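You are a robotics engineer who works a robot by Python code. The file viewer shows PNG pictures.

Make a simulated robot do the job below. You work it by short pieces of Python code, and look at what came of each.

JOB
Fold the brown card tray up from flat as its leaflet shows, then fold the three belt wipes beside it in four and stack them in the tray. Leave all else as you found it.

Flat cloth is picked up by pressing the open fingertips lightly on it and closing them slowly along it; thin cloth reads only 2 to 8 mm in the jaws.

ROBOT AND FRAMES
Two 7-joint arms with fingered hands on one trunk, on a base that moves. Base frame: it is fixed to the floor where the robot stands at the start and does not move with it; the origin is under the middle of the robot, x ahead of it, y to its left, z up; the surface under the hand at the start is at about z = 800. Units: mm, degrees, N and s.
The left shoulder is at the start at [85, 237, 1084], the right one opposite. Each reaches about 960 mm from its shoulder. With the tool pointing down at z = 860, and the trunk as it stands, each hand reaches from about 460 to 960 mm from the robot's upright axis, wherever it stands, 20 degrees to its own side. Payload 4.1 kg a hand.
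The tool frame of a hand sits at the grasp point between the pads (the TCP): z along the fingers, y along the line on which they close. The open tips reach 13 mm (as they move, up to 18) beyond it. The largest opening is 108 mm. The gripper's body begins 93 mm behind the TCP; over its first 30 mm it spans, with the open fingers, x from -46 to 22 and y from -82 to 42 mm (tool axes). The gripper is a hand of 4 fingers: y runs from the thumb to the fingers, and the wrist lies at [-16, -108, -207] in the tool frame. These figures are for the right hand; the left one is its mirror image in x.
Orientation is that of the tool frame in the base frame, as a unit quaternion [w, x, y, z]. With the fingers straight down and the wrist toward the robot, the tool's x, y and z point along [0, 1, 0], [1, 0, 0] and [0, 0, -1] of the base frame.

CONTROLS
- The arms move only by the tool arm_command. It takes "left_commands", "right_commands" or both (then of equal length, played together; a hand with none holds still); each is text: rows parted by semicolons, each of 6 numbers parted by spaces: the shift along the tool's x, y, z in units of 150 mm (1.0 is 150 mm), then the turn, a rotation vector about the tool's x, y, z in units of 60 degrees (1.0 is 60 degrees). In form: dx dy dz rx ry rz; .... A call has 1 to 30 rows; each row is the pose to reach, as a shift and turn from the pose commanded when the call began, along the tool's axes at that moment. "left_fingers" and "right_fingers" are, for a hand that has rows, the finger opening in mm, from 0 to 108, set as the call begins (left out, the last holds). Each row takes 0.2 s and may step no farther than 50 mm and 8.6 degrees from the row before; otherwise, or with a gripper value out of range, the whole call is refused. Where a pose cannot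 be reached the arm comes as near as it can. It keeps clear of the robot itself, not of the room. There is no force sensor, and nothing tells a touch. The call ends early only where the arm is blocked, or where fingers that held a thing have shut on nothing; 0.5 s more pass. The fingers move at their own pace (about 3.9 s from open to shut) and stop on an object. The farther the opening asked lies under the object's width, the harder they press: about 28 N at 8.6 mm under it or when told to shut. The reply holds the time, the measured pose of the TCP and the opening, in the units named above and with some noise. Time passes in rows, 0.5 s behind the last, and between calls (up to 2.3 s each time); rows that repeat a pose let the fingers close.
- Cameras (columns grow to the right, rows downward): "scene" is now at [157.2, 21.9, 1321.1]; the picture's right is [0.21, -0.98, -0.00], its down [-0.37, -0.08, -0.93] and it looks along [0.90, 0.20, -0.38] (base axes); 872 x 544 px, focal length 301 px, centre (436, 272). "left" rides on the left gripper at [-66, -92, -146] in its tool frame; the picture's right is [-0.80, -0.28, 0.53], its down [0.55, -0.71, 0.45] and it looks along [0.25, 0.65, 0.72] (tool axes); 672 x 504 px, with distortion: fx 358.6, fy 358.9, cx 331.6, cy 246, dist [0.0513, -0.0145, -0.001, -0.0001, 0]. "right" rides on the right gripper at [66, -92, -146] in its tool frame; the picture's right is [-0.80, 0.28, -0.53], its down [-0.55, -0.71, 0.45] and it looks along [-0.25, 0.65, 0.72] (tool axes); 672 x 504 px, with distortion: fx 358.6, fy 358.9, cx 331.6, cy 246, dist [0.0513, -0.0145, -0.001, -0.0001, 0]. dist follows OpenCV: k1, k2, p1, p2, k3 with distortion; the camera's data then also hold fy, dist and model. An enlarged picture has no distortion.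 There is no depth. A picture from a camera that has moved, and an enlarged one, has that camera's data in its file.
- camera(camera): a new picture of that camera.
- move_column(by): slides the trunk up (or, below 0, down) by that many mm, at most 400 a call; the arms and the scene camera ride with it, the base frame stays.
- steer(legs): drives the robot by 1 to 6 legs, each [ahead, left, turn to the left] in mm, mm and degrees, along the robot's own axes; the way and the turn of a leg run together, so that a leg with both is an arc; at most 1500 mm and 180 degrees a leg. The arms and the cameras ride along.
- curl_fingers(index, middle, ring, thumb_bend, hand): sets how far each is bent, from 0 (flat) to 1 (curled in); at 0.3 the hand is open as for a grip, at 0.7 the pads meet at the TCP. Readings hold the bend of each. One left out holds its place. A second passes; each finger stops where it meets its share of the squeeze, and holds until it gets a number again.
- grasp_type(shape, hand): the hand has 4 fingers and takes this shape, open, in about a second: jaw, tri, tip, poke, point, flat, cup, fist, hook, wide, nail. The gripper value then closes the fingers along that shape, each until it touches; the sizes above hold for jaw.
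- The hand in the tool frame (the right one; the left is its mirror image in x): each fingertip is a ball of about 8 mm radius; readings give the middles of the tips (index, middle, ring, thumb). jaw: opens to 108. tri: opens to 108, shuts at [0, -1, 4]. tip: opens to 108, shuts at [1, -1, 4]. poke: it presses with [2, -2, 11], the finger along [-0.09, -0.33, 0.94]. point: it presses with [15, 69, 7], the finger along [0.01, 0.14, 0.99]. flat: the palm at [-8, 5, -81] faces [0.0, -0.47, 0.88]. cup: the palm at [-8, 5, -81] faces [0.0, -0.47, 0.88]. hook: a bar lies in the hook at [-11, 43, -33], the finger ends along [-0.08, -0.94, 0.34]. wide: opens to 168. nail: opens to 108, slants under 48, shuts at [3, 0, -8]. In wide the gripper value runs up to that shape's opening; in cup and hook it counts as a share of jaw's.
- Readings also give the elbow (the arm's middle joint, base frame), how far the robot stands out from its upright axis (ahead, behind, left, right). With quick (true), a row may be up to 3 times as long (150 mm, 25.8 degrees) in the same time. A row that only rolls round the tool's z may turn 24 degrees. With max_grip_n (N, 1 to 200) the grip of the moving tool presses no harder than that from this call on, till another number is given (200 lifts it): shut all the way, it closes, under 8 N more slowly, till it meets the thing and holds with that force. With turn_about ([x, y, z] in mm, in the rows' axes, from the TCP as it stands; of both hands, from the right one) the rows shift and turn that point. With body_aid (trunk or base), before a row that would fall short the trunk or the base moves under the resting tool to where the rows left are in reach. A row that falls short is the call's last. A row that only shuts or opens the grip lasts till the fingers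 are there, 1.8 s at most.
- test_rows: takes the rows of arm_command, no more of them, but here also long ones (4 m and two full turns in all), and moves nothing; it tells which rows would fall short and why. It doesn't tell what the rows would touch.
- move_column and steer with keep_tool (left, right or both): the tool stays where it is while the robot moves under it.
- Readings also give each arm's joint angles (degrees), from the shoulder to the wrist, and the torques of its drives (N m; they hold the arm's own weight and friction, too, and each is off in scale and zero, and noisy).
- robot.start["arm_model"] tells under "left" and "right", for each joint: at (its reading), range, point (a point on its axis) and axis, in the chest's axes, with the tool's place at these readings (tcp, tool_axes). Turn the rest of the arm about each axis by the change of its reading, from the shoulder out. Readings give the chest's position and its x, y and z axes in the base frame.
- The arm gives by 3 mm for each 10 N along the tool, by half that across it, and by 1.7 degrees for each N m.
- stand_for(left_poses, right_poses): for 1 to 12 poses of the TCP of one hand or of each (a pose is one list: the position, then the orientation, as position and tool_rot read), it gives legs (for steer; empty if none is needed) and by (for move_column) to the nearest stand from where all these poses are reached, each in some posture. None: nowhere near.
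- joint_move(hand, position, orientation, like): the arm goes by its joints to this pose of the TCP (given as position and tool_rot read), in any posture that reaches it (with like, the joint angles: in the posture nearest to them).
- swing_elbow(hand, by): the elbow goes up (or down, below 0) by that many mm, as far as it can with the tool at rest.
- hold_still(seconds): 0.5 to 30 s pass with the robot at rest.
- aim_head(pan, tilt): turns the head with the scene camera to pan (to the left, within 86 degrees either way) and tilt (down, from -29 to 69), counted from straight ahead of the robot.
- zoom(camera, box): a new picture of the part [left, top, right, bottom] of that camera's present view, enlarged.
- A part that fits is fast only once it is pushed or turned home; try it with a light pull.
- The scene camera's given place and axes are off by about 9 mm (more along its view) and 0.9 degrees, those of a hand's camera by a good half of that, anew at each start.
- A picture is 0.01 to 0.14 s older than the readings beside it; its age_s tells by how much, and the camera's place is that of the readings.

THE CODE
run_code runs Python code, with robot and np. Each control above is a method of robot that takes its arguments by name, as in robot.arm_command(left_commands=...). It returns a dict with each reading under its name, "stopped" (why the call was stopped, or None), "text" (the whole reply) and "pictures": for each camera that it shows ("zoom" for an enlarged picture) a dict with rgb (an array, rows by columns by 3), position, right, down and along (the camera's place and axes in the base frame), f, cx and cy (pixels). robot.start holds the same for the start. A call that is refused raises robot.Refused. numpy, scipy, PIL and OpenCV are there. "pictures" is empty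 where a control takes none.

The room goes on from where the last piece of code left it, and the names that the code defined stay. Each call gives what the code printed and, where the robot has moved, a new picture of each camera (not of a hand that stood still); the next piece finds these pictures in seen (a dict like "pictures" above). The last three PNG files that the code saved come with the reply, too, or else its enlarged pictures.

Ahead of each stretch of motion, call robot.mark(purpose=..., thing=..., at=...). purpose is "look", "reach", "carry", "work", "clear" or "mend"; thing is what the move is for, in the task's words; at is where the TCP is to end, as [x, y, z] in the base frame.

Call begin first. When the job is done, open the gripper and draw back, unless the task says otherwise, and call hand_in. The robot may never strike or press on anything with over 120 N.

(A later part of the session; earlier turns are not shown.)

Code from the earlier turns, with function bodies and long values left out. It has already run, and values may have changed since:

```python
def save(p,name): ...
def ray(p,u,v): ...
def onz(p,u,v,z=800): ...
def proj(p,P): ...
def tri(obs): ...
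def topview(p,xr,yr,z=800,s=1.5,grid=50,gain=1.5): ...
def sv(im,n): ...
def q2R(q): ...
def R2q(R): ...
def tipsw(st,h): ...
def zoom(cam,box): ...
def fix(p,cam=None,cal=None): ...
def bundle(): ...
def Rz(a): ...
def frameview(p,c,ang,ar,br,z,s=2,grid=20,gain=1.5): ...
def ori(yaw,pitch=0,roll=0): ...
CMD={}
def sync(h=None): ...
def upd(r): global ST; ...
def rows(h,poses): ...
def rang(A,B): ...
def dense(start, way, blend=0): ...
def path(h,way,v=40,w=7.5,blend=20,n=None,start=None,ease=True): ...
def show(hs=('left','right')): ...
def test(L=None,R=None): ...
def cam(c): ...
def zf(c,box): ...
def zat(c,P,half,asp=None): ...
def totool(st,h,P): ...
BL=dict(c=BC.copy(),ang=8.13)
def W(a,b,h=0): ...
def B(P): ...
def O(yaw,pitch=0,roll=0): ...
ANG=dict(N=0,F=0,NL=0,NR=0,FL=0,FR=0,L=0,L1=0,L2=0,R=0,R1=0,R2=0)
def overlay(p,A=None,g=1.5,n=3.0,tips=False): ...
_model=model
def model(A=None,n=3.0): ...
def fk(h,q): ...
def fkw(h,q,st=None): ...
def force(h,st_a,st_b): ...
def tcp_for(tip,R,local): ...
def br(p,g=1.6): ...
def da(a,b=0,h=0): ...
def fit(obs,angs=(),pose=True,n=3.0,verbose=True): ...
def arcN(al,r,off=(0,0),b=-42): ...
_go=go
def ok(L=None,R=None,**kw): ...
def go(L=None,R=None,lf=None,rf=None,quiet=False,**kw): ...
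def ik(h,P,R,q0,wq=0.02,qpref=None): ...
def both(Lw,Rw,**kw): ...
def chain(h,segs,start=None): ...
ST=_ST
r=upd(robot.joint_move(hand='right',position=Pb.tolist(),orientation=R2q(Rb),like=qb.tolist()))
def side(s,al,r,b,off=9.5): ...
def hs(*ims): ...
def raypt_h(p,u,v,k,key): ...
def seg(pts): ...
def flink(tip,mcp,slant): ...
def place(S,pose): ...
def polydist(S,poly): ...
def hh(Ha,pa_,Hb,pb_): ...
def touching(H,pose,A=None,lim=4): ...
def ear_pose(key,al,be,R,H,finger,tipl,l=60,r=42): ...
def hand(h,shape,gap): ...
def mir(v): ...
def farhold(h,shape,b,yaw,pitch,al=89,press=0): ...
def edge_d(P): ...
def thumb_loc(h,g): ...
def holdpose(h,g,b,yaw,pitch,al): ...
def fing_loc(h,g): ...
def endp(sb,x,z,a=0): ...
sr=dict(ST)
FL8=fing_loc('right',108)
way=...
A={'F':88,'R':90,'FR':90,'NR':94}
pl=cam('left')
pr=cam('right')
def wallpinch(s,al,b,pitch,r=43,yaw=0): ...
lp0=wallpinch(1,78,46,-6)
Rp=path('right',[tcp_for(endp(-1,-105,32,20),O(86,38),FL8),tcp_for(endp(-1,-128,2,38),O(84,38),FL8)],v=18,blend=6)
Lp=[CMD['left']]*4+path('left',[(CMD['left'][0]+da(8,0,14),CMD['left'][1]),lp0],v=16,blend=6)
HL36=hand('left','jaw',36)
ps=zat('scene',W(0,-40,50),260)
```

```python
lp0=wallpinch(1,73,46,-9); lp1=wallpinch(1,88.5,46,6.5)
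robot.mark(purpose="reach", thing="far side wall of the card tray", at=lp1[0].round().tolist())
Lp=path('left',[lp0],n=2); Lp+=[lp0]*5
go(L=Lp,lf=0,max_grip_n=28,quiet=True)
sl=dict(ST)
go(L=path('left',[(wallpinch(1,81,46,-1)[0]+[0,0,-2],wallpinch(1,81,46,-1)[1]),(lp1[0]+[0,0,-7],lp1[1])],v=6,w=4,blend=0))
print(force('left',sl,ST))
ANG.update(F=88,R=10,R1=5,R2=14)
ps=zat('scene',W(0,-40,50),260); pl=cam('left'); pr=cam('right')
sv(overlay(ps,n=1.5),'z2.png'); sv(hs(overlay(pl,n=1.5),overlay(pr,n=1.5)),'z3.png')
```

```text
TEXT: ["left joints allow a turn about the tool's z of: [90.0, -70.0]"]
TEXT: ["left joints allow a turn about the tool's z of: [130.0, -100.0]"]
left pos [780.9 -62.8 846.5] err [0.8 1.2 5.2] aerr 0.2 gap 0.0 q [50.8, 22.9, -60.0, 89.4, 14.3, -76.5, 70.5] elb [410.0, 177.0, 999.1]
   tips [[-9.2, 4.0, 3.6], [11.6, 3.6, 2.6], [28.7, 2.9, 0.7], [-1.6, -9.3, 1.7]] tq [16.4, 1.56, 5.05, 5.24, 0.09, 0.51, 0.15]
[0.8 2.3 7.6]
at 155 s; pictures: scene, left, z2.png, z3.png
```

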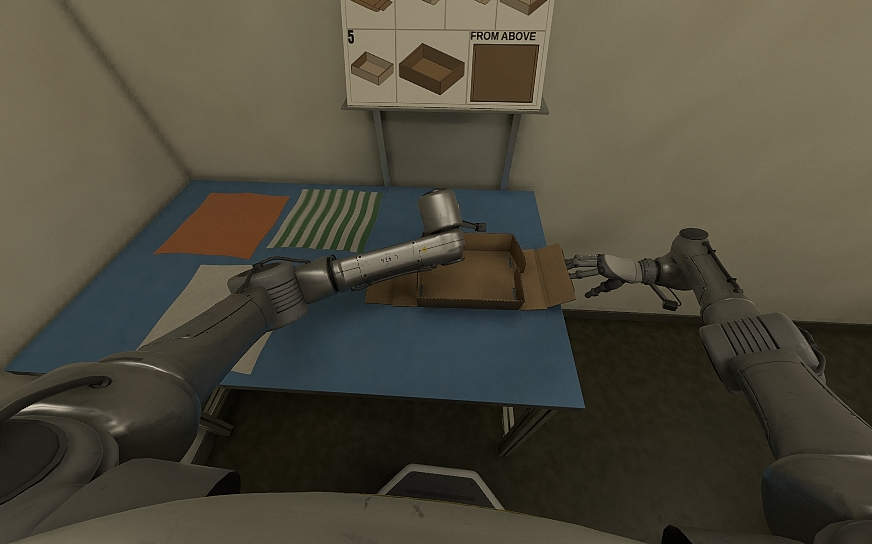

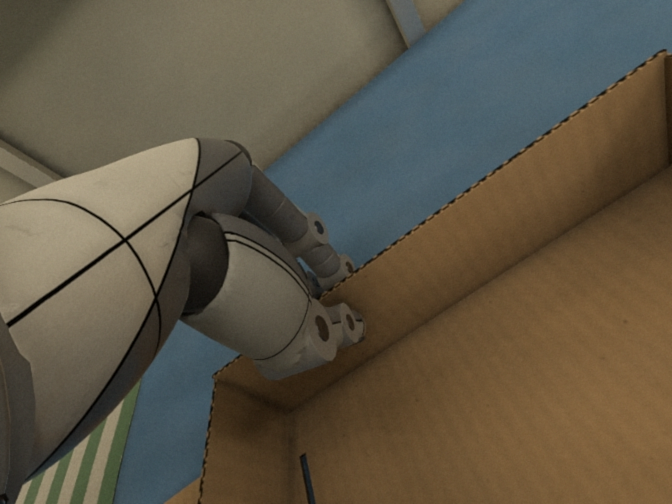

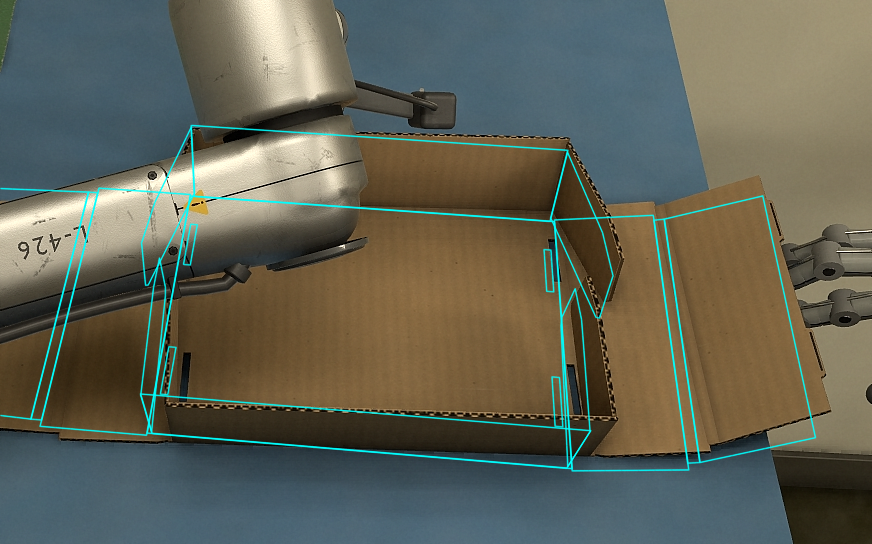

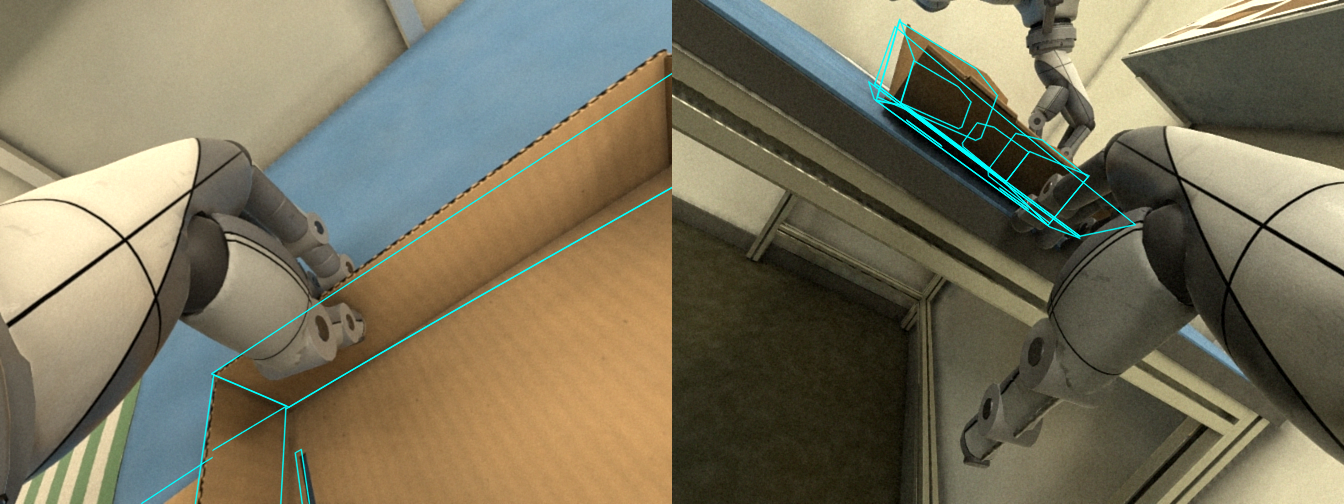

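```python
BL['ang']+=3
fit([(ps,'slotL-1','c',185.5,375,3),(ps,'N',2,615,420),(ps,'N',1,166,403),(ps,'F',2,570,138),(pl,'F',2,667,52),(pl,'F',1,215,376),(ps,'R2',1,759,177),(ps,'R2',2,830,411),(ps,'R',2,711,452),(ps,'FR',3,621,258),(ps,'N',3,593,455)],['F','N','R','R2','FR'],n=1.5)
sv(overlay(ps,n=1.5),'z2.png'); sv(hs(overlay(pl,n=1.5),overlay(pr,n=1.5)),'z3.png')
print(B(tipsw(ST,'left')).round(1),B(tipsw(ST,'right')).round(1),edge_d(BL['c']))
HL0=hand('left','jaw',3)
def flap_eq(H,pose,sb,th0=(8,12),mu=0):
    # least-energy curl of the end flap that keeps clear of the hand (frictionless)
    S=place(np.vstack([H[k] for k in ('index','middle','ring','thumb')]),pose); q=B(S[:,:3]); X=np.c_[123-sb*q[:,1],q[:,2]]; r=S[:,3]
    best=None
    for th in np.arange(0,91,2.5):
        for ph in np.arange(0,181,3):
            e=(th-th0[0])**2+(ph-2*th0[1])**2/2
            if best and e>=best[0]: continue
            t=np.radians([th,th+ph/2,th+ph]); U=np.c_[-np.cos(t),np.sin(t)]; P=np.array([0,1.5])+np.vstack([[0,0],np.cumsum(U*np.array([63.5,6.5,61.5])[:,None],0)])
            okk=True; 
            for i,Ln in ((0,63.5),(2,61.5)):
                n=np.array([np.sin(t[i]),np.cos(t[i])]); s_=(X-P[i])@U[i]; d=(X-P[i])@n
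                m=(s_>0)&(s_<Ln)&(d>-r-1.0)&(d<60)
                if m.any(): okk=False;break
            if okk: best=(e,th,ph,P[3].round())
    return best[1:] if best else None
PL=[(-120,14,40,108,84),(-100,42,42,108,86),(-76,68,46,90,88),(-50,89,52,72,88),(-14,98,57,55,88),(12,99,52,55,88),(40,89,38,55,88),(56,70,22,55,88)]
AE=42
for x,z,p_,g,yw in PL:
    pose=tcp_for(endp(-1,x,z,AE),O(yw,p_),fing_loc('right',g)); H=hand('right','jaw',g)
    th=B(pose[0]+pose[1]@thumb_loc('right',g)); Sall=place(np.vstack(list(H.values())),pose); over=np.array([edge_d(P) for P in Sall[:,:3]])>-Sall[:,3]
    print((x,z,p_,g),'thumb',(123+th[1]).round(),th[2].round(),flap_eq(H,pose,-1),'hh',round(hh(H,pose,HL0,CMD['left'])),'table',(Sall[over,2]-Sall[over,3]-800).min().round() if over.any() else None,ik('right',*pose,ST['right_joint angles']))
```

```text
BL [ 691.7 -130.8] 11.44 {'F': np.float64(86.6), 'N': np.float64(74.7), 'R': np.float64(7.3), 'R2': np.float64(20.1), 'FR': np.float64(75.9)} res mm [-0.   0.6  0.7 -0.7  0.   0.6 -0.5 -0.4  0.7 -1.9 -0.4 -0.1  0.2 -0.6
  0.3  0.4 -1.3  0.3 -0.  -0.  -2.4 -0.6]
[[104.7  39.5  43.4]
 [105.5  60.3  44.3]
 [105.7  77.4  46.1]
 [ 91.8  47.9  43.8]] [[   5.2 -242.6    1.2]
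 [  24.2 -244.2    2.5]
 [  41.5 -250.1    5.7]
 [   5.5 -340.8  -72.3]] 228.36637012218134
(-120, 14, 40, 108) thumb -215.0 -64.0 (np.float64(7.5), np.int64(24), array([-122.,   44.])) hh 255 table None (array([  50.,   31.,    9.,   21.,   90., -101., -108.]), np.float64(14.6))
(-100, 42, 42, 108) thumb -193.0 -40.0 (np.float64(15.0), np.int64(33), array([-108.,   67.])) hh 223 table 34.0 (array([  52.,   30.,   10.,   21.,   91., -104., -106.]), np.float64(9.2))
(-76, 68, 46, 90) thumb -150.0 -7.0 (np.float64(0.0), np.int64(18), array([-128.,   22.])) hh 190 table 60.0 (array([  54.,   28.,   12.,   21.,   93., -107., -103.]), np.float64(3.4))
(-50, 89, 52, 72) thumb -105.0 21.0 (np.float64(10.0), np.int64(24), array([-120.,   49.])) hh 157 table 12.0 (array([  50.,   32.,  -12.,   30.,  124., -100.,  -98.]), np.float64(0.0))
(-14, 98, 57, 55) thumb -53.0 40.0 (np.float64(35.0), np.int64(69), array([-39., 104.])) hh 118 table 30.0 (array([ 45.,  30., -12.,  40., 129., -95., -94.]), np.float64(0.0))
(12, 99, 52, 55) thumb -32.0 44.0 (np.float64(65.0), np.int64(84), array([28., 97.])) hh 95 table 35.0 (array([ 43.,  31., -16.,  52., 127., -87., -88.]), np.float64(0.0))
(40, 89, 38, 55) thumb -16.0 47.0 (np.float64(82.5), np.int64(87), array([56., 81.])) hh 78 table 37.0 (array([ 42.,  34., -22.,  68., 117., -78., -77.]), np.float64(0.0))
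(56, 70, 22, 55) thumb -10.0 45.0 (np.float64(90.0), np.int64(102), array([65., 56.])) hh 68 table 36.0 (array([ 44.,  34., -26.,  77., 101., -76., -64.]), np.float64(0.0))
at 155 s; pictures: z2.png, z3.png
```

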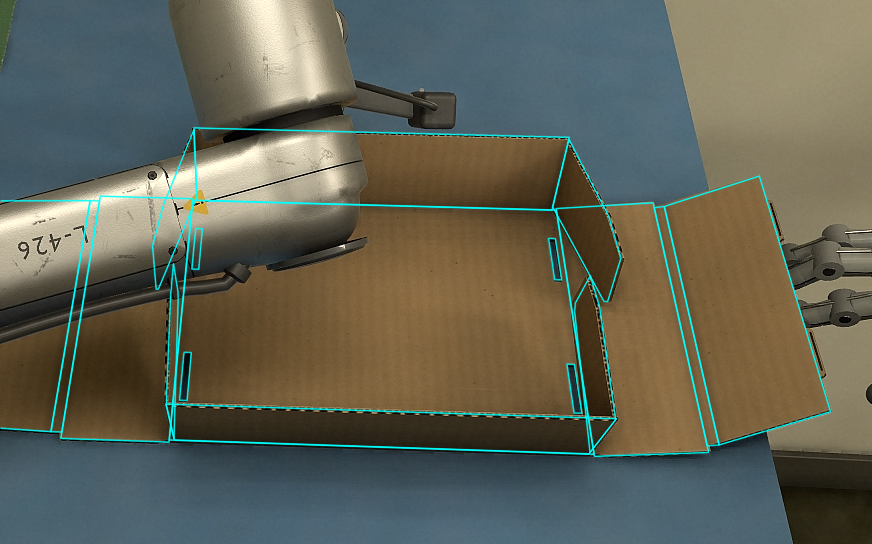

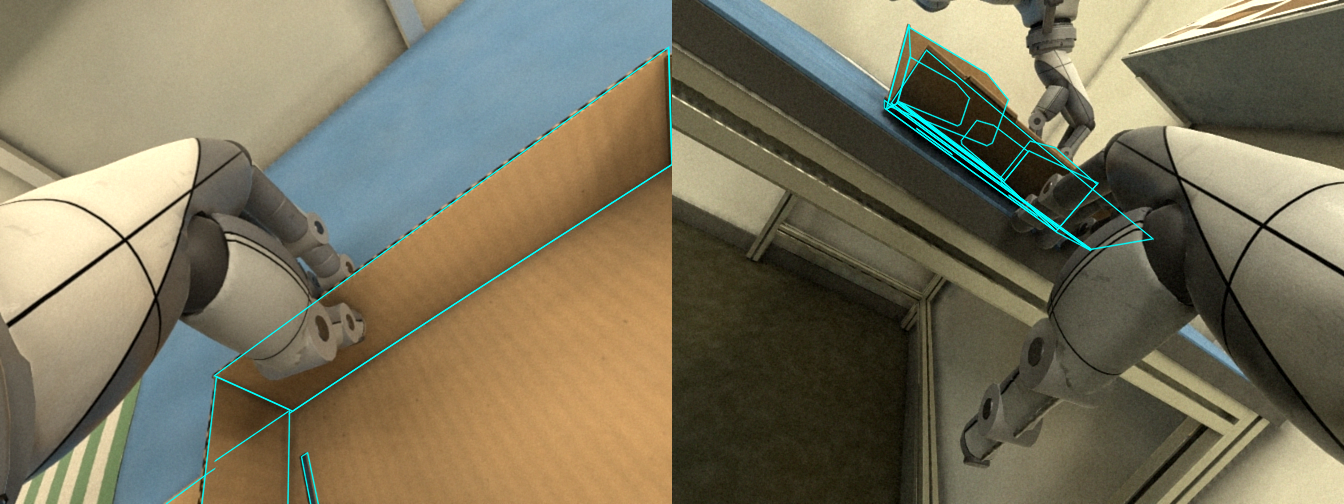

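```python
def ep(sb,x,z,p_,g,yw,a=None):
    h='right' if sb<0 else 'left'
    return tcp_for(endp(sb,x,z,AE if a is None else a),O(-sb*yw,p_),fing_loc(h,g))
def timed(h,sb,keys,n,g0,g1,rate=5.5,lag=0.5):
    # keys: (row, x, z, pitch, yaw, a); the gap runs from g0 to g1 at the fingers' own pace
    K=np.array(keys,float); out=[]
    for i in range(1,n+1):
        v=[np.interp(i,K[:,0],K[:,j]) for j in range(1,6)]
        g=g0+np.sign(g1-g0)*min(abs(g1-g0),rate*max(0,i-lag))
        out.append(ep(sb,v[0],v[1],v[2],g,v[3],v[4]))
    return out
robot.mark(purpose="work", thing="right end wall of the card tray", at=ep(-1,56,70,22,55,88)[0].round().tolist())
RpA=path('right',[ep(-1,-112,20,38,108,76,24),ep(-1,-98,42,39,108,74,30)],v=14,blend=4)
RpB=timed('right',-1,[(0,-98,42,39,74,30),(4,-80,62,44,75,35),(9,-54,84,52,79,40),(13,-20,95,56,83,42)],13,108,55)
for i,p_ in enumerate(RpB):
    g=max(55,108-5.5*(i+.5)); th=B(p_[0]+p_[1]@thumb_loc('right',g)); print((123+th[1]).round(),th[2].round(),end=' | ')
print(ok(R=RpA+RpB))
sr=dict(ST)
go(R=RpA,quiet=True); go(R=RpB,rf=55)
print(force('right',sr,ST),B(tipsw(ST,'right')).round(1))
A=dict(R=48,R1=35,R2=40)
ps=zat('scene',W(0,-110,60),170); pl=cam('left'); pr=cam('right')
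sv(overlay(ps,A,n=1.5),'z2.png'); sv(hs(overlay(pl,A,n=1.5),overlay(pr,A,n=1.5)),'z3.png')
```

```text
-184.0 -30.0 | -173.0 -23.0 | -163.0 -17.0 | -154.0 -9.0 | -143.0 -3.0 | -132.0 3.0 | -122.0 10.0 | -111.0 17.0 | -101.0 24.0 | -88.0 31.0 | -79.0 33.0 | -69.0 35.0 | -60.0 37.0 | (True, ['every row is in reach'])
TEXT: ["right joints allow a turn about the tool's z of: [50.0, -100.0]"]
TEXT: ["right joints allow a turn about the tool's z of: [70.0, -30.0]"]
right pos [ 756.6 -285.2  868.6] err [-1.4  0.6  0.7] aerr 0.5 gap 55.7 q [38.8, 33.4, -13.5, 53.7, 131.5, -85.5, -90.1] elb [459.0, -552.0, 986.0]
   tips [[8.0, 35.7, 5.0], [-9.9, 36.3, 4.2], [-27.6, 36.2, 0.6], [-3.1, -36.8, 3.8]] tq [20.6, 9.85, 6.29, 5.14, 1.68, -0.05, 0.29]
[-0.4 -2.8 -1.8] [[  28.1 -139.5   95.6]
 [  45.8 -141.9   96.4]
 [  63.  -147.1   98.2]
 [  33.8 -181.7   35.9]]
at 160 s; pictures: scene, right, z2.png, z3.png
```

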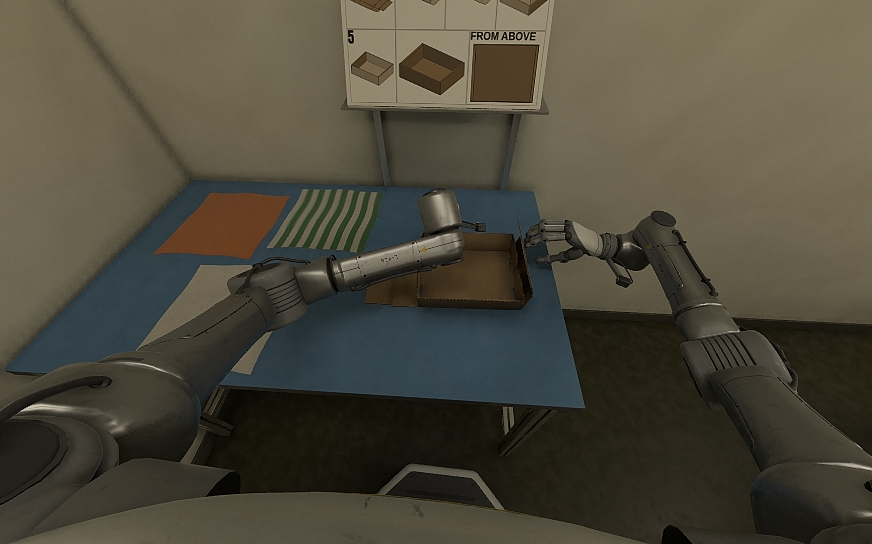

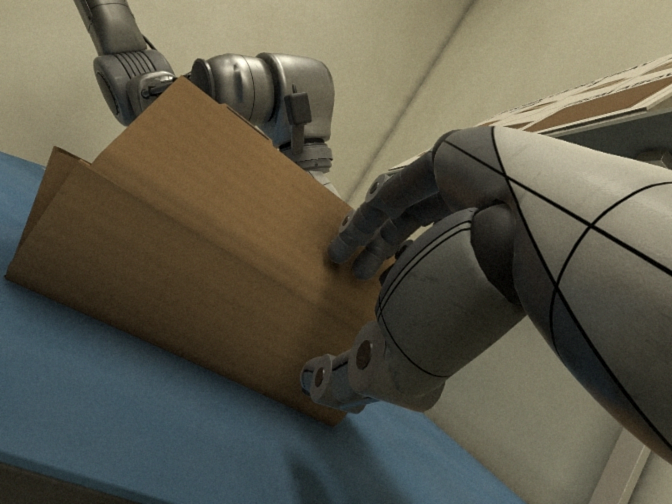

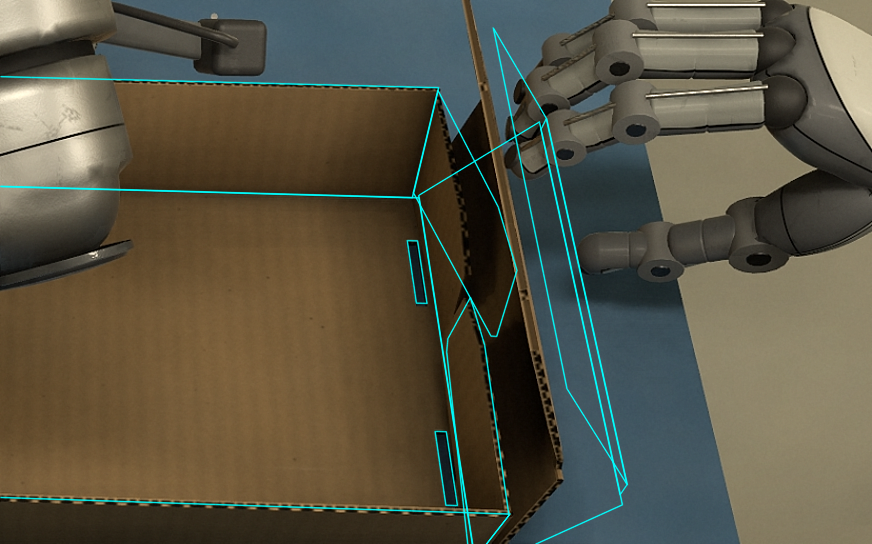

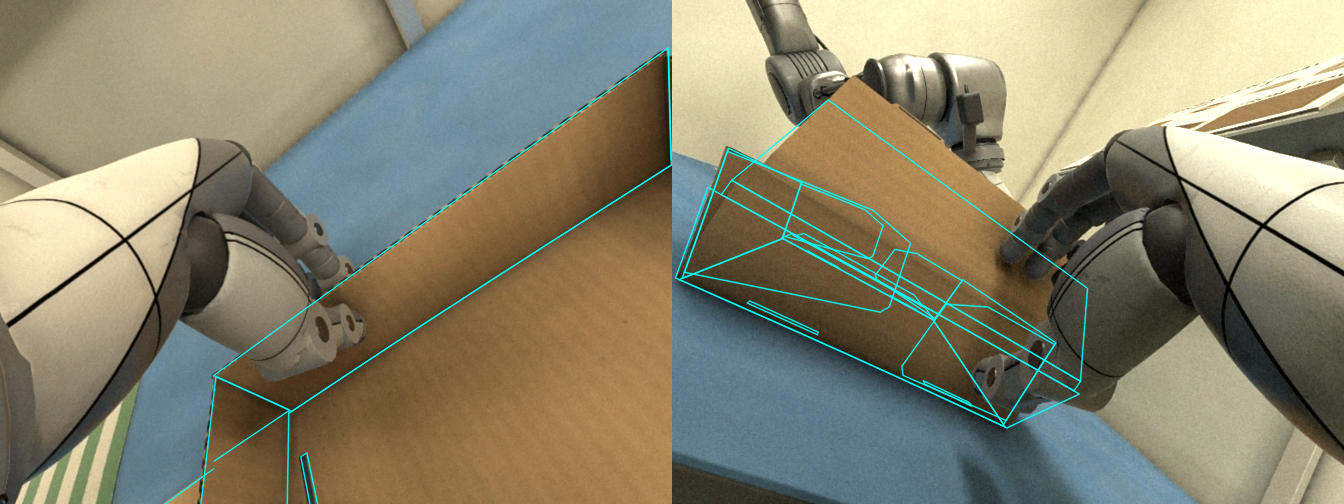

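```python
ANG.update(R=70,R1=20,R2=20,FR=86)
fit([(pr,'R2',2,181,76),(pr,'R',2,82,161),(ps,'R2',2,561,480)],['R','R1','R2'],pose=False,n=1.5)
sv(overlay(pr,n=1.5),'z3.png')
Rp=path('right',[ep(-1,12,99,52,55,86),ep(-1,40,90,38,55,88)],v=10,w=5,blend=5)
go(R=Rp)
print(force('right',sr,ST),B(tipsw(ST,'right')).round(1))
A=dict(R=83,R1=43,R2=43,FR=90)
ps=zat('scene',W(0,-100,60),170); pl=cam('left'); pr=cam('right')
sv(overlay(ps,A,n=1.5),'z2.png'); sv(hs(br(pl),overlay(pr,A,n=1.5)),'z1.png')
```

```text
BL [ 691.7 -130.8] 11.44 {'R': np.float64(77.3), 'R1': np.float64(-68.2), 'R2': np.float64(96.5)} res mm [ -1.9   0.1   0.1   1.1   0.  -41. ]
TEXT: ["right joints allow a turn about the tool's z of: [50.0, -110.0]"]
right pos [ 748.4 -234.6  874. ] err [-0.9 -0.2  2.7] aerr 0.3 gap 54.7 q [42.6, 36.3, -25.4, 69.1, 120.4, -75.5, -77.3] elb [474.0, -556.0, 1009.0]
   tips [[8.6, 35.3, 4.8], [-10.3, 34.0, 3.4], [-27.6, 36.2, 0.6], [-3.1, -36.8, 3.8]] tq [19.87, 8.2, 7.01, 4.69, 0.62, 0.11, 0.27]
[-1.3 -3.   2.1] [[  27.6  -82.    92.1]
 [  46.4  -84.6   92.3]
 [  63.7  -85.2   95.8]
 [  37.1 -139.7   48.2]]
at 162 s; pictures: scene, right, z3.png, z2.png, z1.png
```

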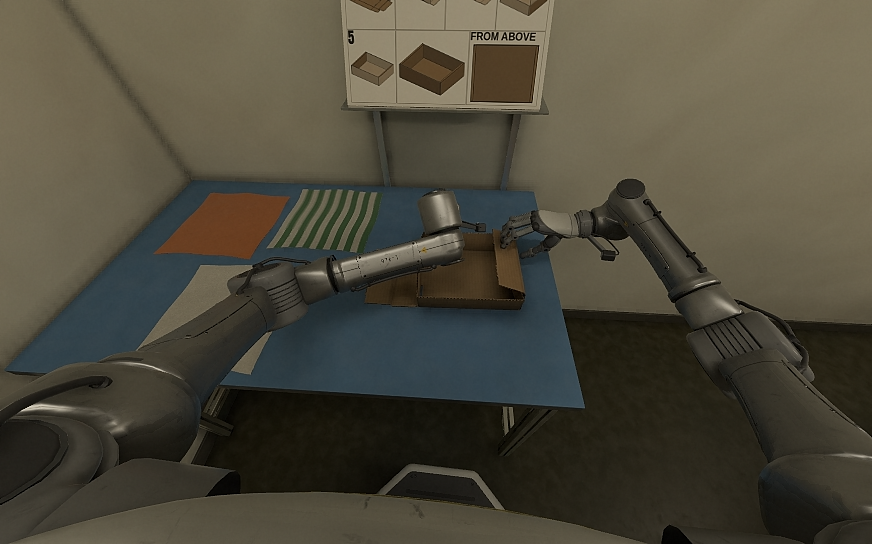

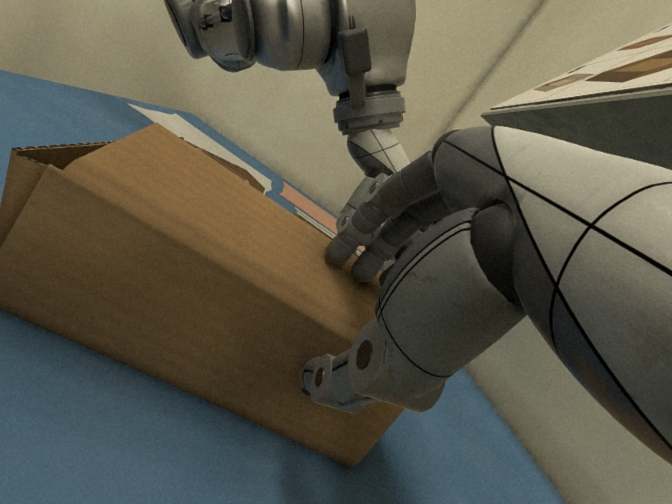

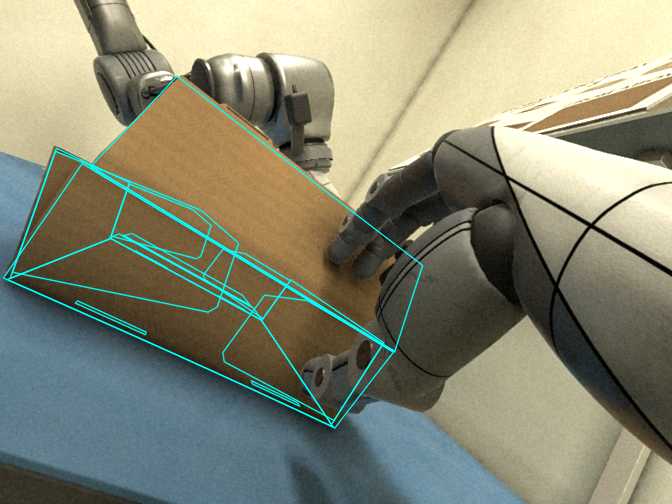

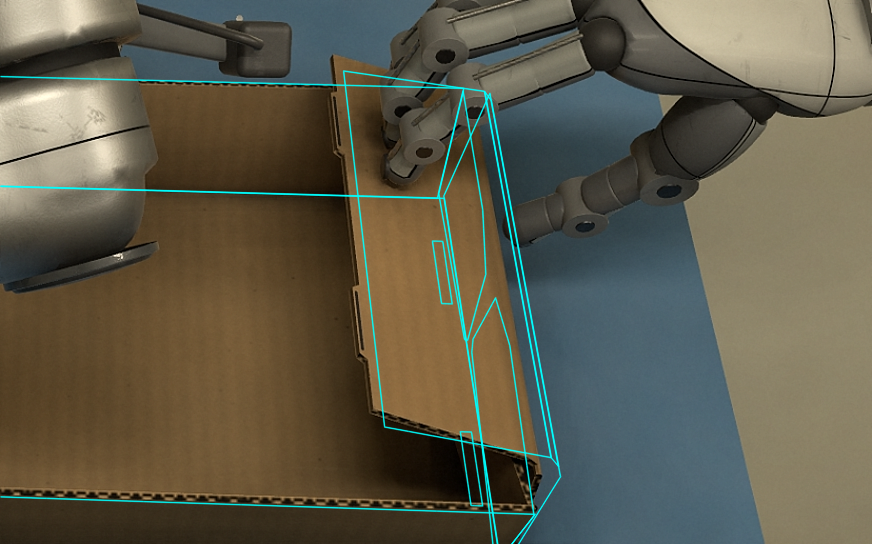

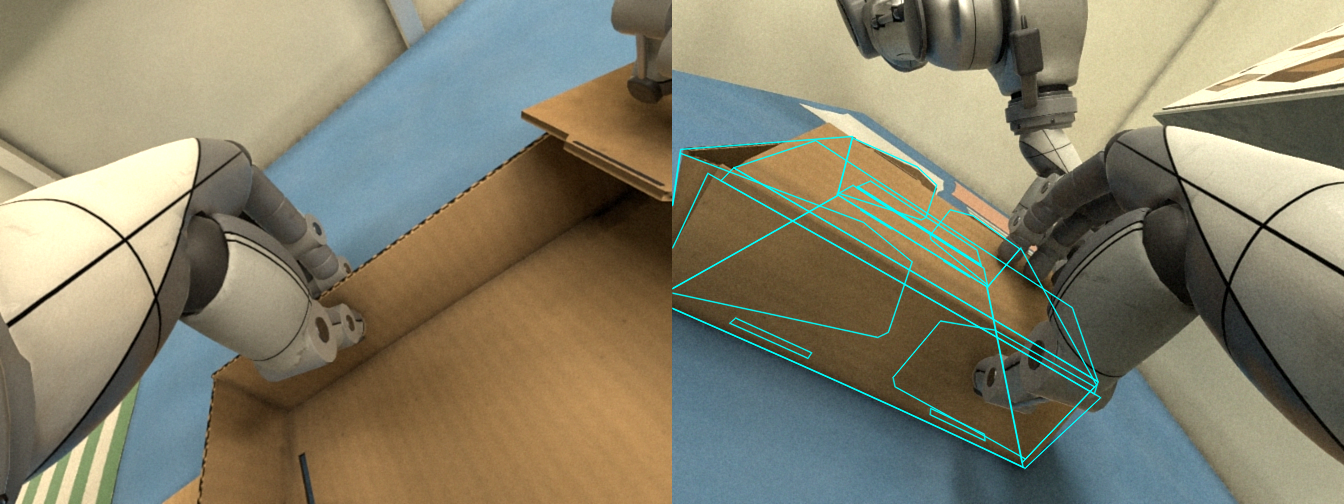

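```python
Rp=path('right',[ep(-1,50,79,30,55,89),ep(-1,55,66,19,55,90)],v=7,w=4,blend=3)
go(R=Rp)
print(force('right',sr,ST),B(tipsw(ST,'right')).round(1))
ANG.update(R=90,R1=50,R2=50,FR=90,N=86)
ps=zat('scene',W(0,-100,60),150); pl=cam('left'); pr=cam('right')
sv(br(ps),'z3.png'); sv(overlay(ps,n=1.5),'z2.png'); sv(hs(br(pl),br(pr)),'z1.png')
```

```text
TEXT: ["right joints allow a turn about the tool's z of: [210.0, -120.0]"]
right pos [ 746.8 -222.7  860.4] err [-1.5  1.3  2.3] aerr 0.4 gap 54.7 q [47.6, 38.4, -35.9, 77.9, 106.4, -71.8, -64.9] elb [492.0, -554.0, 1035.0]
   tips [[8.6, 35.3, 4.8], [-9.7, 35.7, 3.8], [-27.6, 36.2, 0.6], [-3.1, -36.8, 3.8]] tq [19.97, 8.23, 7.83, 3.38, -0.37, 0.04, 0.28]
[-3.5  0.2  3.2] [[  27.3  -66.1   67.6]
 [  45.7  -66.1   68.6]
 [  63.6  -66.8   71.8]
 [  38.7 -134.5   44.6]]
at 164 s; pictures: scene, right, z3.png, z2.png, z1.png
```

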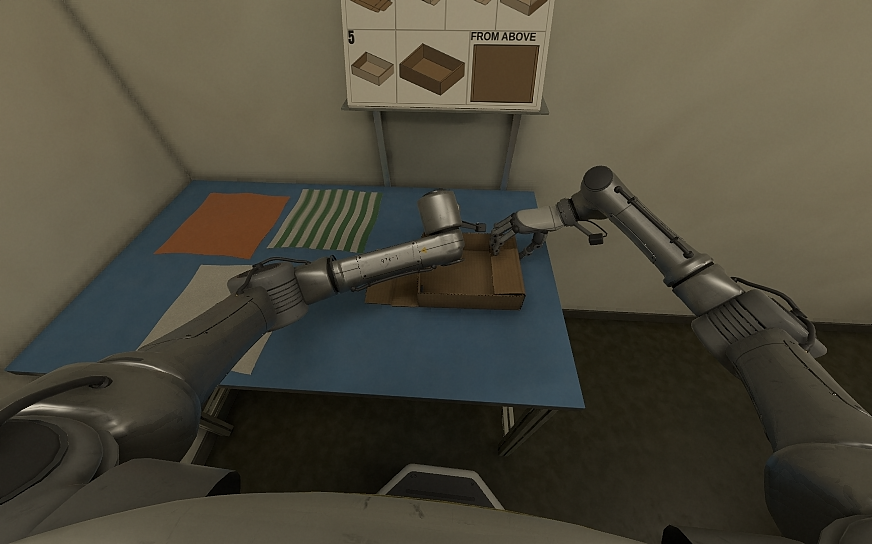

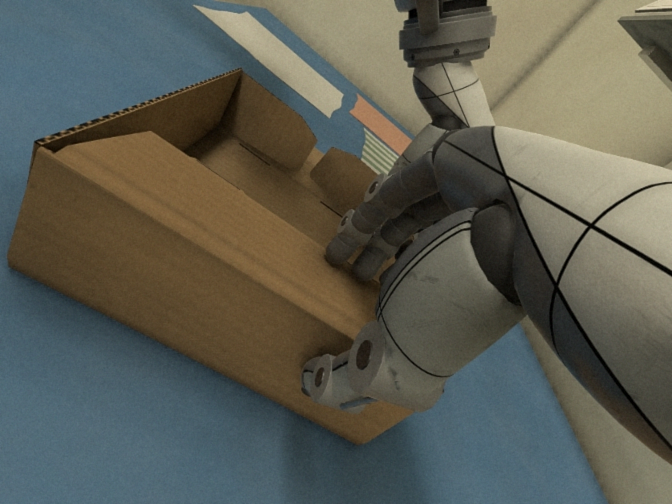

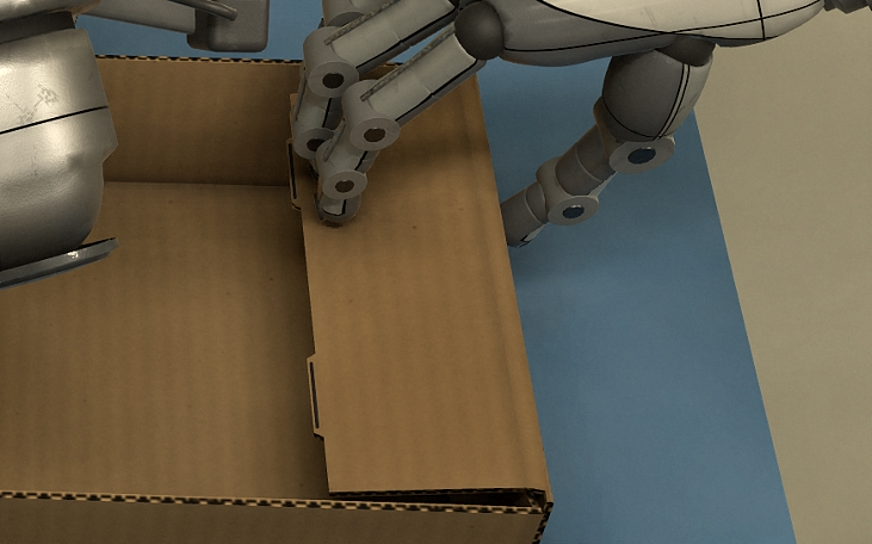

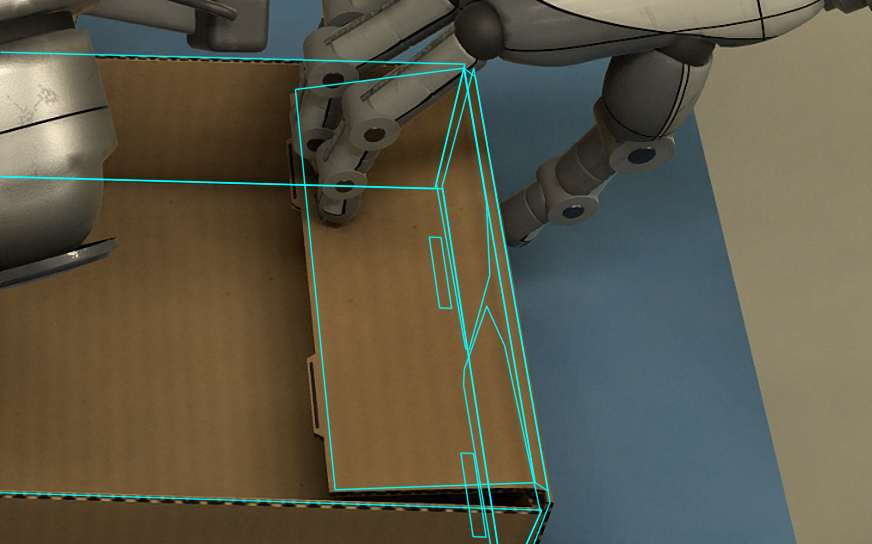

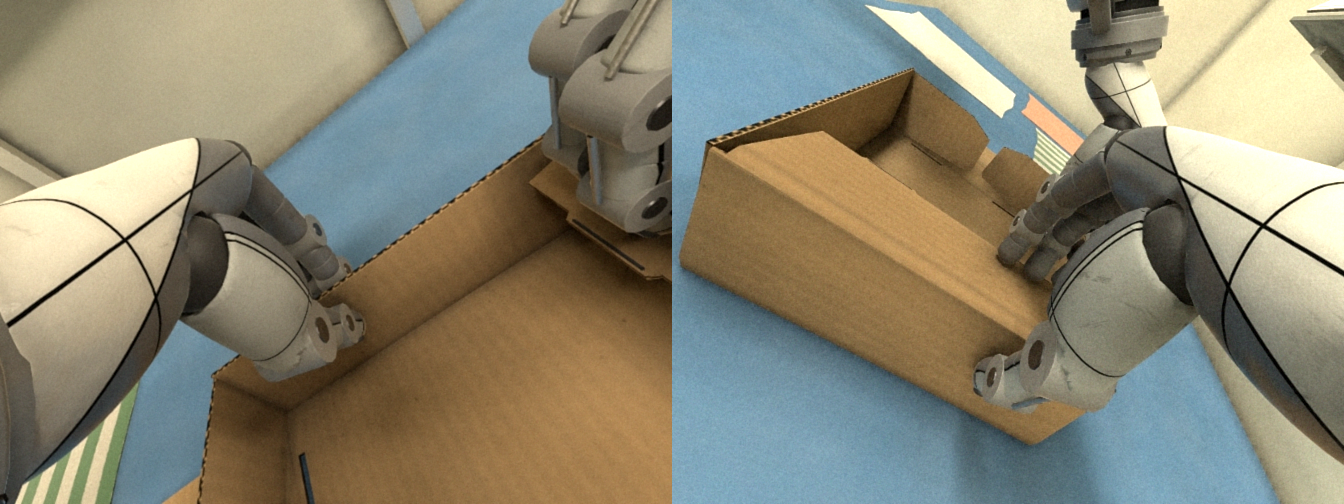

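```python
def tp(sb,xt,zt,p_,g,yw=90,a=None):
    h='right' if sb<0 else 'left'
    return tcp_for(endp(sb,xt,zt,(AE-3) if a is None else a),O(-sb*yw,p_),thumb_loc(h,g))
Rp=[tp(-1,-11,43,14,54),tp(-1,-11,41,10,50),tp(-1,-11,39,6,45),tp(-1,-11,37,3,40),tp(-1,-11,35,1,36),tp(-1,-11,34,0,34)]
go(R=Rp,rf=34)
print(force('right',sr,ST),B(tipsw(ST,'right')).round(1))
ANG.update(R=90,R1=75,R2=70,FR=90,N=88)
ps=zat('scene',W(0,-100,60),150); pl=cam('left'); pr=cam('right')
sv(overlay(ps,n=1.5),'z2.png'); sv(hs(br(pl),br(pr)),'z1.png')
```

```text
TEXT: ["right joints allow a turn about the tool's z of: [130.0, -130.0]"]
right pos [ 748.3 -228.3  839.1] err [-1.7  2.2  2.6] aerr 0.3 gap 38.9 q [53.1, 39.1, -47.7, 82.7, 92.7, -71.5, -52.5] elb [511.0, -544.0, 1061.0]
   tips [[9.3, 25.0, 4.0], [-9.8, 28.6, 2.8], [-28.3, 22.8, 0.2], [-2.1, -24.9, 2.4]] tq [21.33, 9.19, 8.77, 1.89, -1.71, 0.14, 0.07]
[-8.4  3.1  2.3] [[  26.9  -81.8   35.2]
 [  46.   -78.2   36.4]
 [  64.5  -84.1   39. ]
 [  38.2 -131.7   36.6]]
at 166 s; pictures: scene, right, z2.png, z1.png
```

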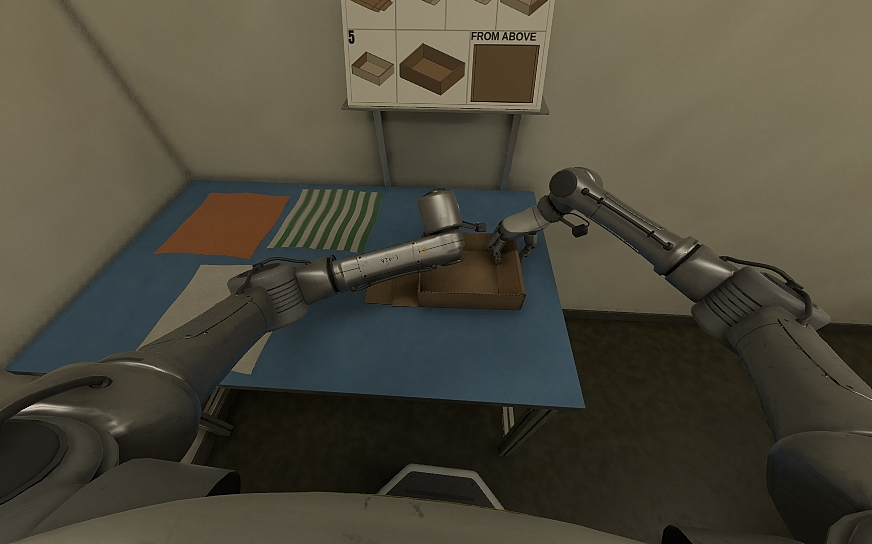

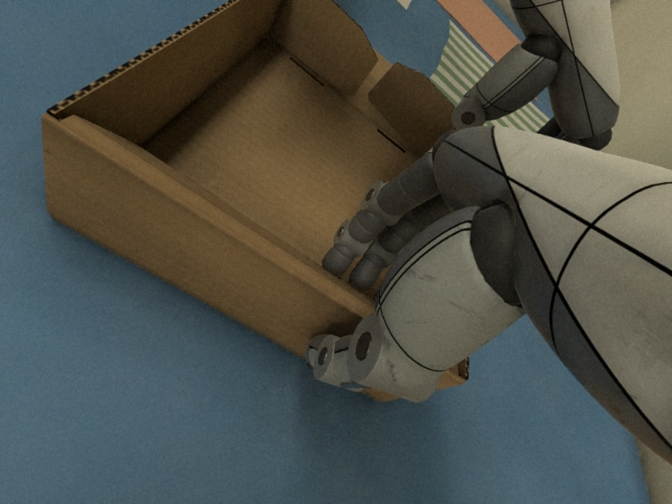

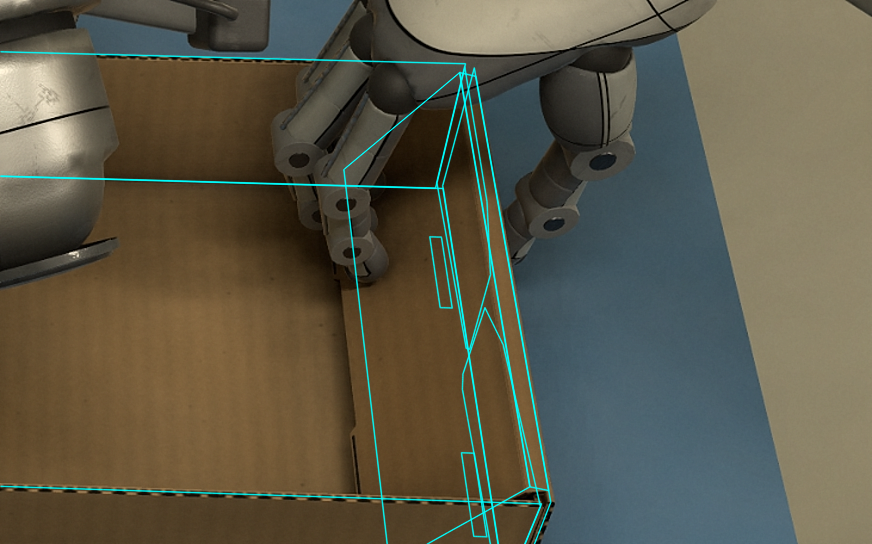

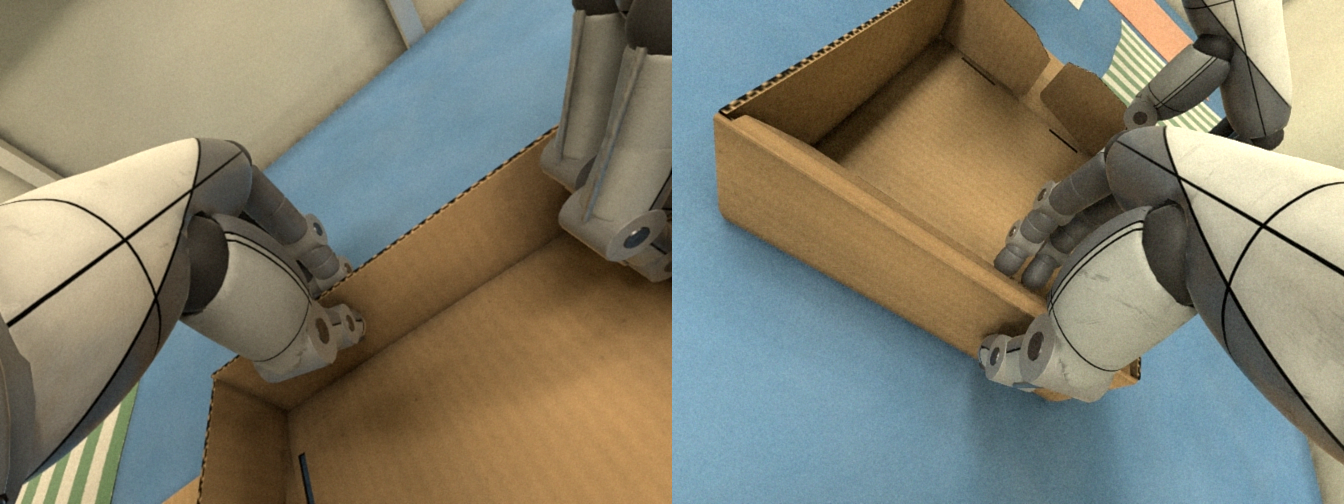

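```python
import inspect
show()
```

```text
left pos [780.7 -62.9 846. ] err [0.6 1.1 4.7] aerr 0.4 gap 0.0 q [50.6, 22.9, -60.0, 89.4, 14.0, -76.1, 70.6] elb [409.0, 178.0, 998.0]
   tips [[-7.3, 4.7, 4.0], [8.6, 3.9, 4.0], [29.0, 3.8, 0.1], [-1.6, -9.3, 1.7]] tq [17.65, 2.37, 5.17, 4.45, 0.13, 0.02, 0.03]
right pos [ 748.3 -228.3  839.1] err [-1.7  2.2  2.6] aerr 0.3 gap 38.9 q [53.1, 39.1, -47.7, 82.7, 92.7, -71.5, -52.5] elb [511.0, -544.0, 1061.0]
   tips [[9.3, 25.0, 4.0], [-9.8, 28.6, 2.8], [-28.3, 22.8, 0.2], [-2.1, -24.9, 2.4]] tq [21.33, 9.19, 8.77, 1.89, -1.71, 0.14, 0.07]
at 166 s; pictures: none, as the robot has not moved
```

```python
print(ANG, BL)
ps=zat('scene',W(0,0,30),260)
pr=cam('right'); pl=cam('left')
sv(hs(overlay(ps,tips=True),br(ps,1.5)),'a.png')
sv(hs(br(pr,1.5),br(pl,1.5)),'b.png')
z=zat('left',W(0,-100,30),130)
sv(br(z,1.6),'c.png')
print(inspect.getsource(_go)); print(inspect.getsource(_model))
print([B(p).round(1) for p in tipsw(ST,'right')])
```

```text
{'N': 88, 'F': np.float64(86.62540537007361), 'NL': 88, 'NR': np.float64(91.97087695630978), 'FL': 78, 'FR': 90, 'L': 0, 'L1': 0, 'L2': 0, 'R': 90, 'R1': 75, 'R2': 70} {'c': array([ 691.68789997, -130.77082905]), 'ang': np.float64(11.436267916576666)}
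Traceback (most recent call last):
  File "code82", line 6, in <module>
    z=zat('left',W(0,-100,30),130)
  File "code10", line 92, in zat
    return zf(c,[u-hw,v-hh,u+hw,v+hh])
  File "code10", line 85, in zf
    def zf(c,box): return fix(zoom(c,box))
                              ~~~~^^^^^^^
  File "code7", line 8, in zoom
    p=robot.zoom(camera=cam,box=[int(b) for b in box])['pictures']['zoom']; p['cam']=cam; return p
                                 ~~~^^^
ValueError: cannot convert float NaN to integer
at 166 s; pictures: a.png, b.png
```

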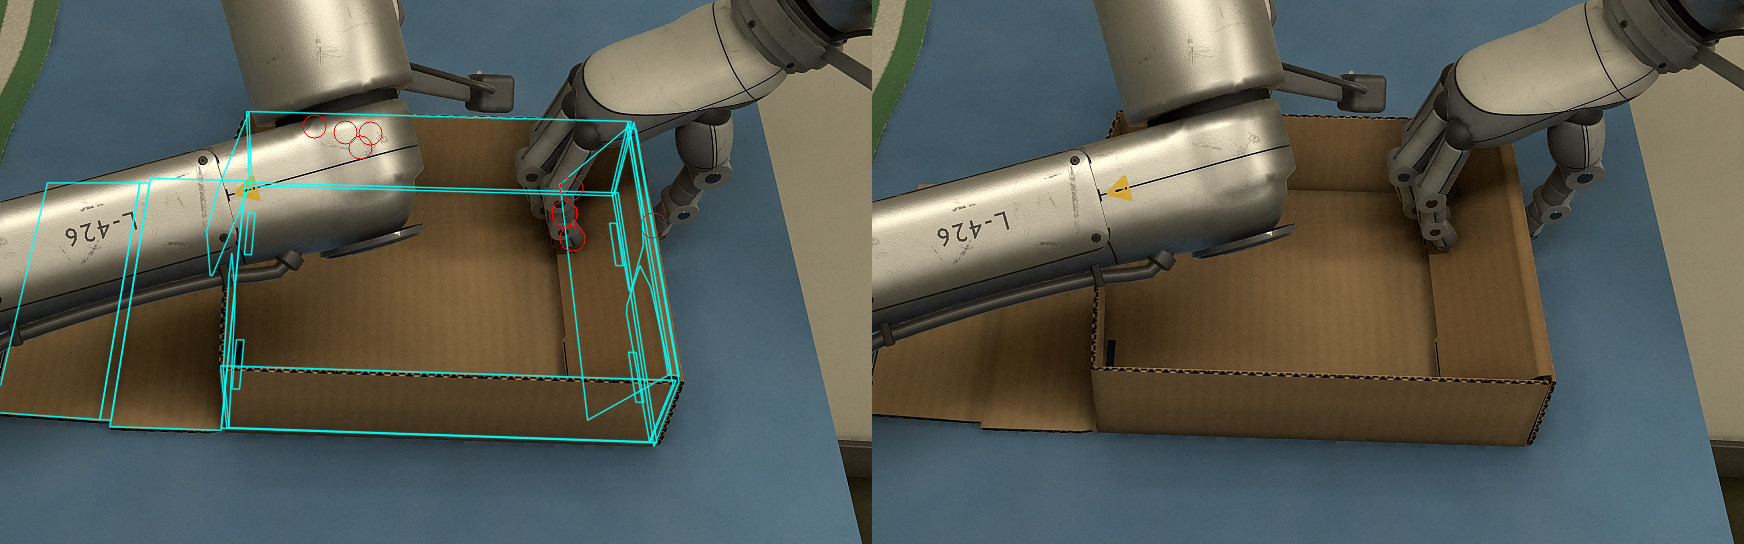

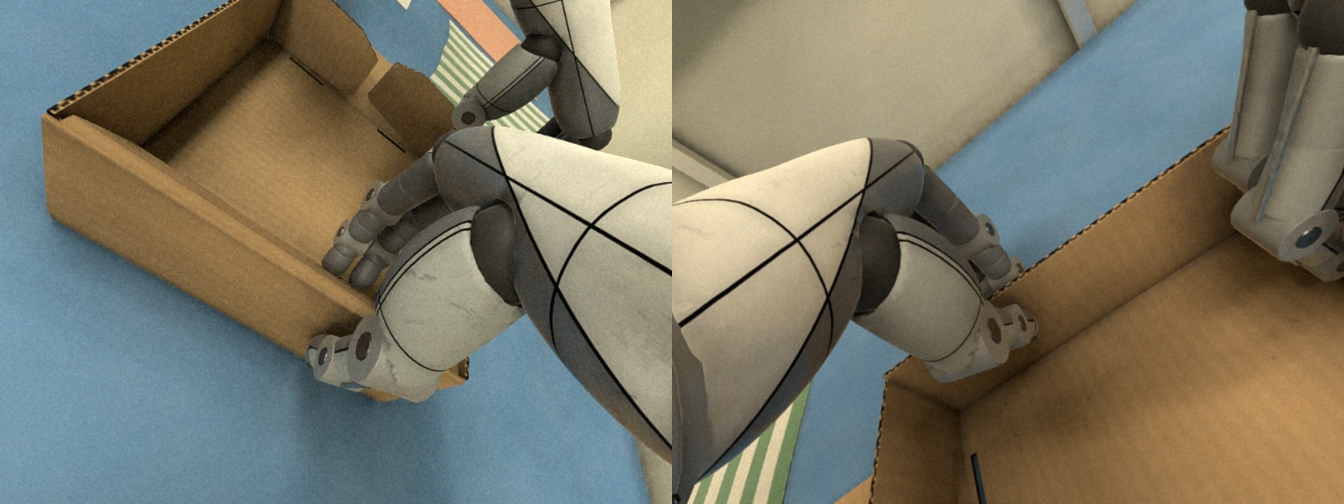

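```python
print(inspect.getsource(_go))
print([B(p).round(1) for p in tipsw(ST,'right')])
rows=[]
for g,z in [(33,33),(28,31),(23,29),(18,27),(13,25),(10,24),(9,24),(9,24)]:
    rows.append(tp(-1,-11,z,0,g))
robot.mark(purpose='work',thing='tray right inner wall',at=[float(v) for v in rows[-1][0]])
r=go(R=rows,rf=0)
print(r['text'][:600])
print([B(p).round(1) for p in tipsw(ST,'right')])
print(force('right',sr,ST),force('left',sl,ST))
ps=zat('scene',W(0,-90,30),130)
sv(br(ps,1.8),'a.png')
```

```text
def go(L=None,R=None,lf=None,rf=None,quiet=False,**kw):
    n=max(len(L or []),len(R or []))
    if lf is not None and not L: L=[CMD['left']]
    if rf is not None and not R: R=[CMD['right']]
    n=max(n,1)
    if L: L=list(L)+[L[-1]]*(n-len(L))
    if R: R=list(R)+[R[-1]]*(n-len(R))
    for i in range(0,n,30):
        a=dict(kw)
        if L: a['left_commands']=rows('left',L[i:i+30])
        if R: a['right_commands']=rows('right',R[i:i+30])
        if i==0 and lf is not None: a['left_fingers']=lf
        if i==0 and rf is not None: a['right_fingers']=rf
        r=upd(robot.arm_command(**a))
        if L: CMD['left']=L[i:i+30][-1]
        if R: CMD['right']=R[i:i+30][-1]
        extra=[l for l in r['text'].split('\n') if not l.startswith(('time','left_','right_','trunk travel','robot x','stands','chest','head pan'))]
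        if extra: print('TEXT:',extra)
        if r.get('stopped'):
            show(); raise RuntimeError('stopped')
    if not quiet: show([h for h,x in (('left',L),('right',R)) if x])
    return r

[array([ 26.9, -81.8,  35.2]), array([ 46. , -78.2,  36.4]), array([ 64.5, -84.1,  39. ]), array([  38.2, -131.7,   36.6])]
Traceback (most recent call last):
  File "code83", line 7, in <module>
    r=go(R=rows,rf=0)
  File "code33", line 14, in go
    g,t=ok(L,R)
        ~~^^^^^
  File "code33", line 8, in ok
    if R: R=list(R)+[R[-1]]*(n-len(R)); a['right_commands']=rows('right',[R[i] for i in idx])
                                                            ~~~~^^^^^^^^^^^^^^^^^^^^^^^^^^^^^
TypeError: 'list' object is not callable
at 166 s; pictures: none, as the robot has not moved
```

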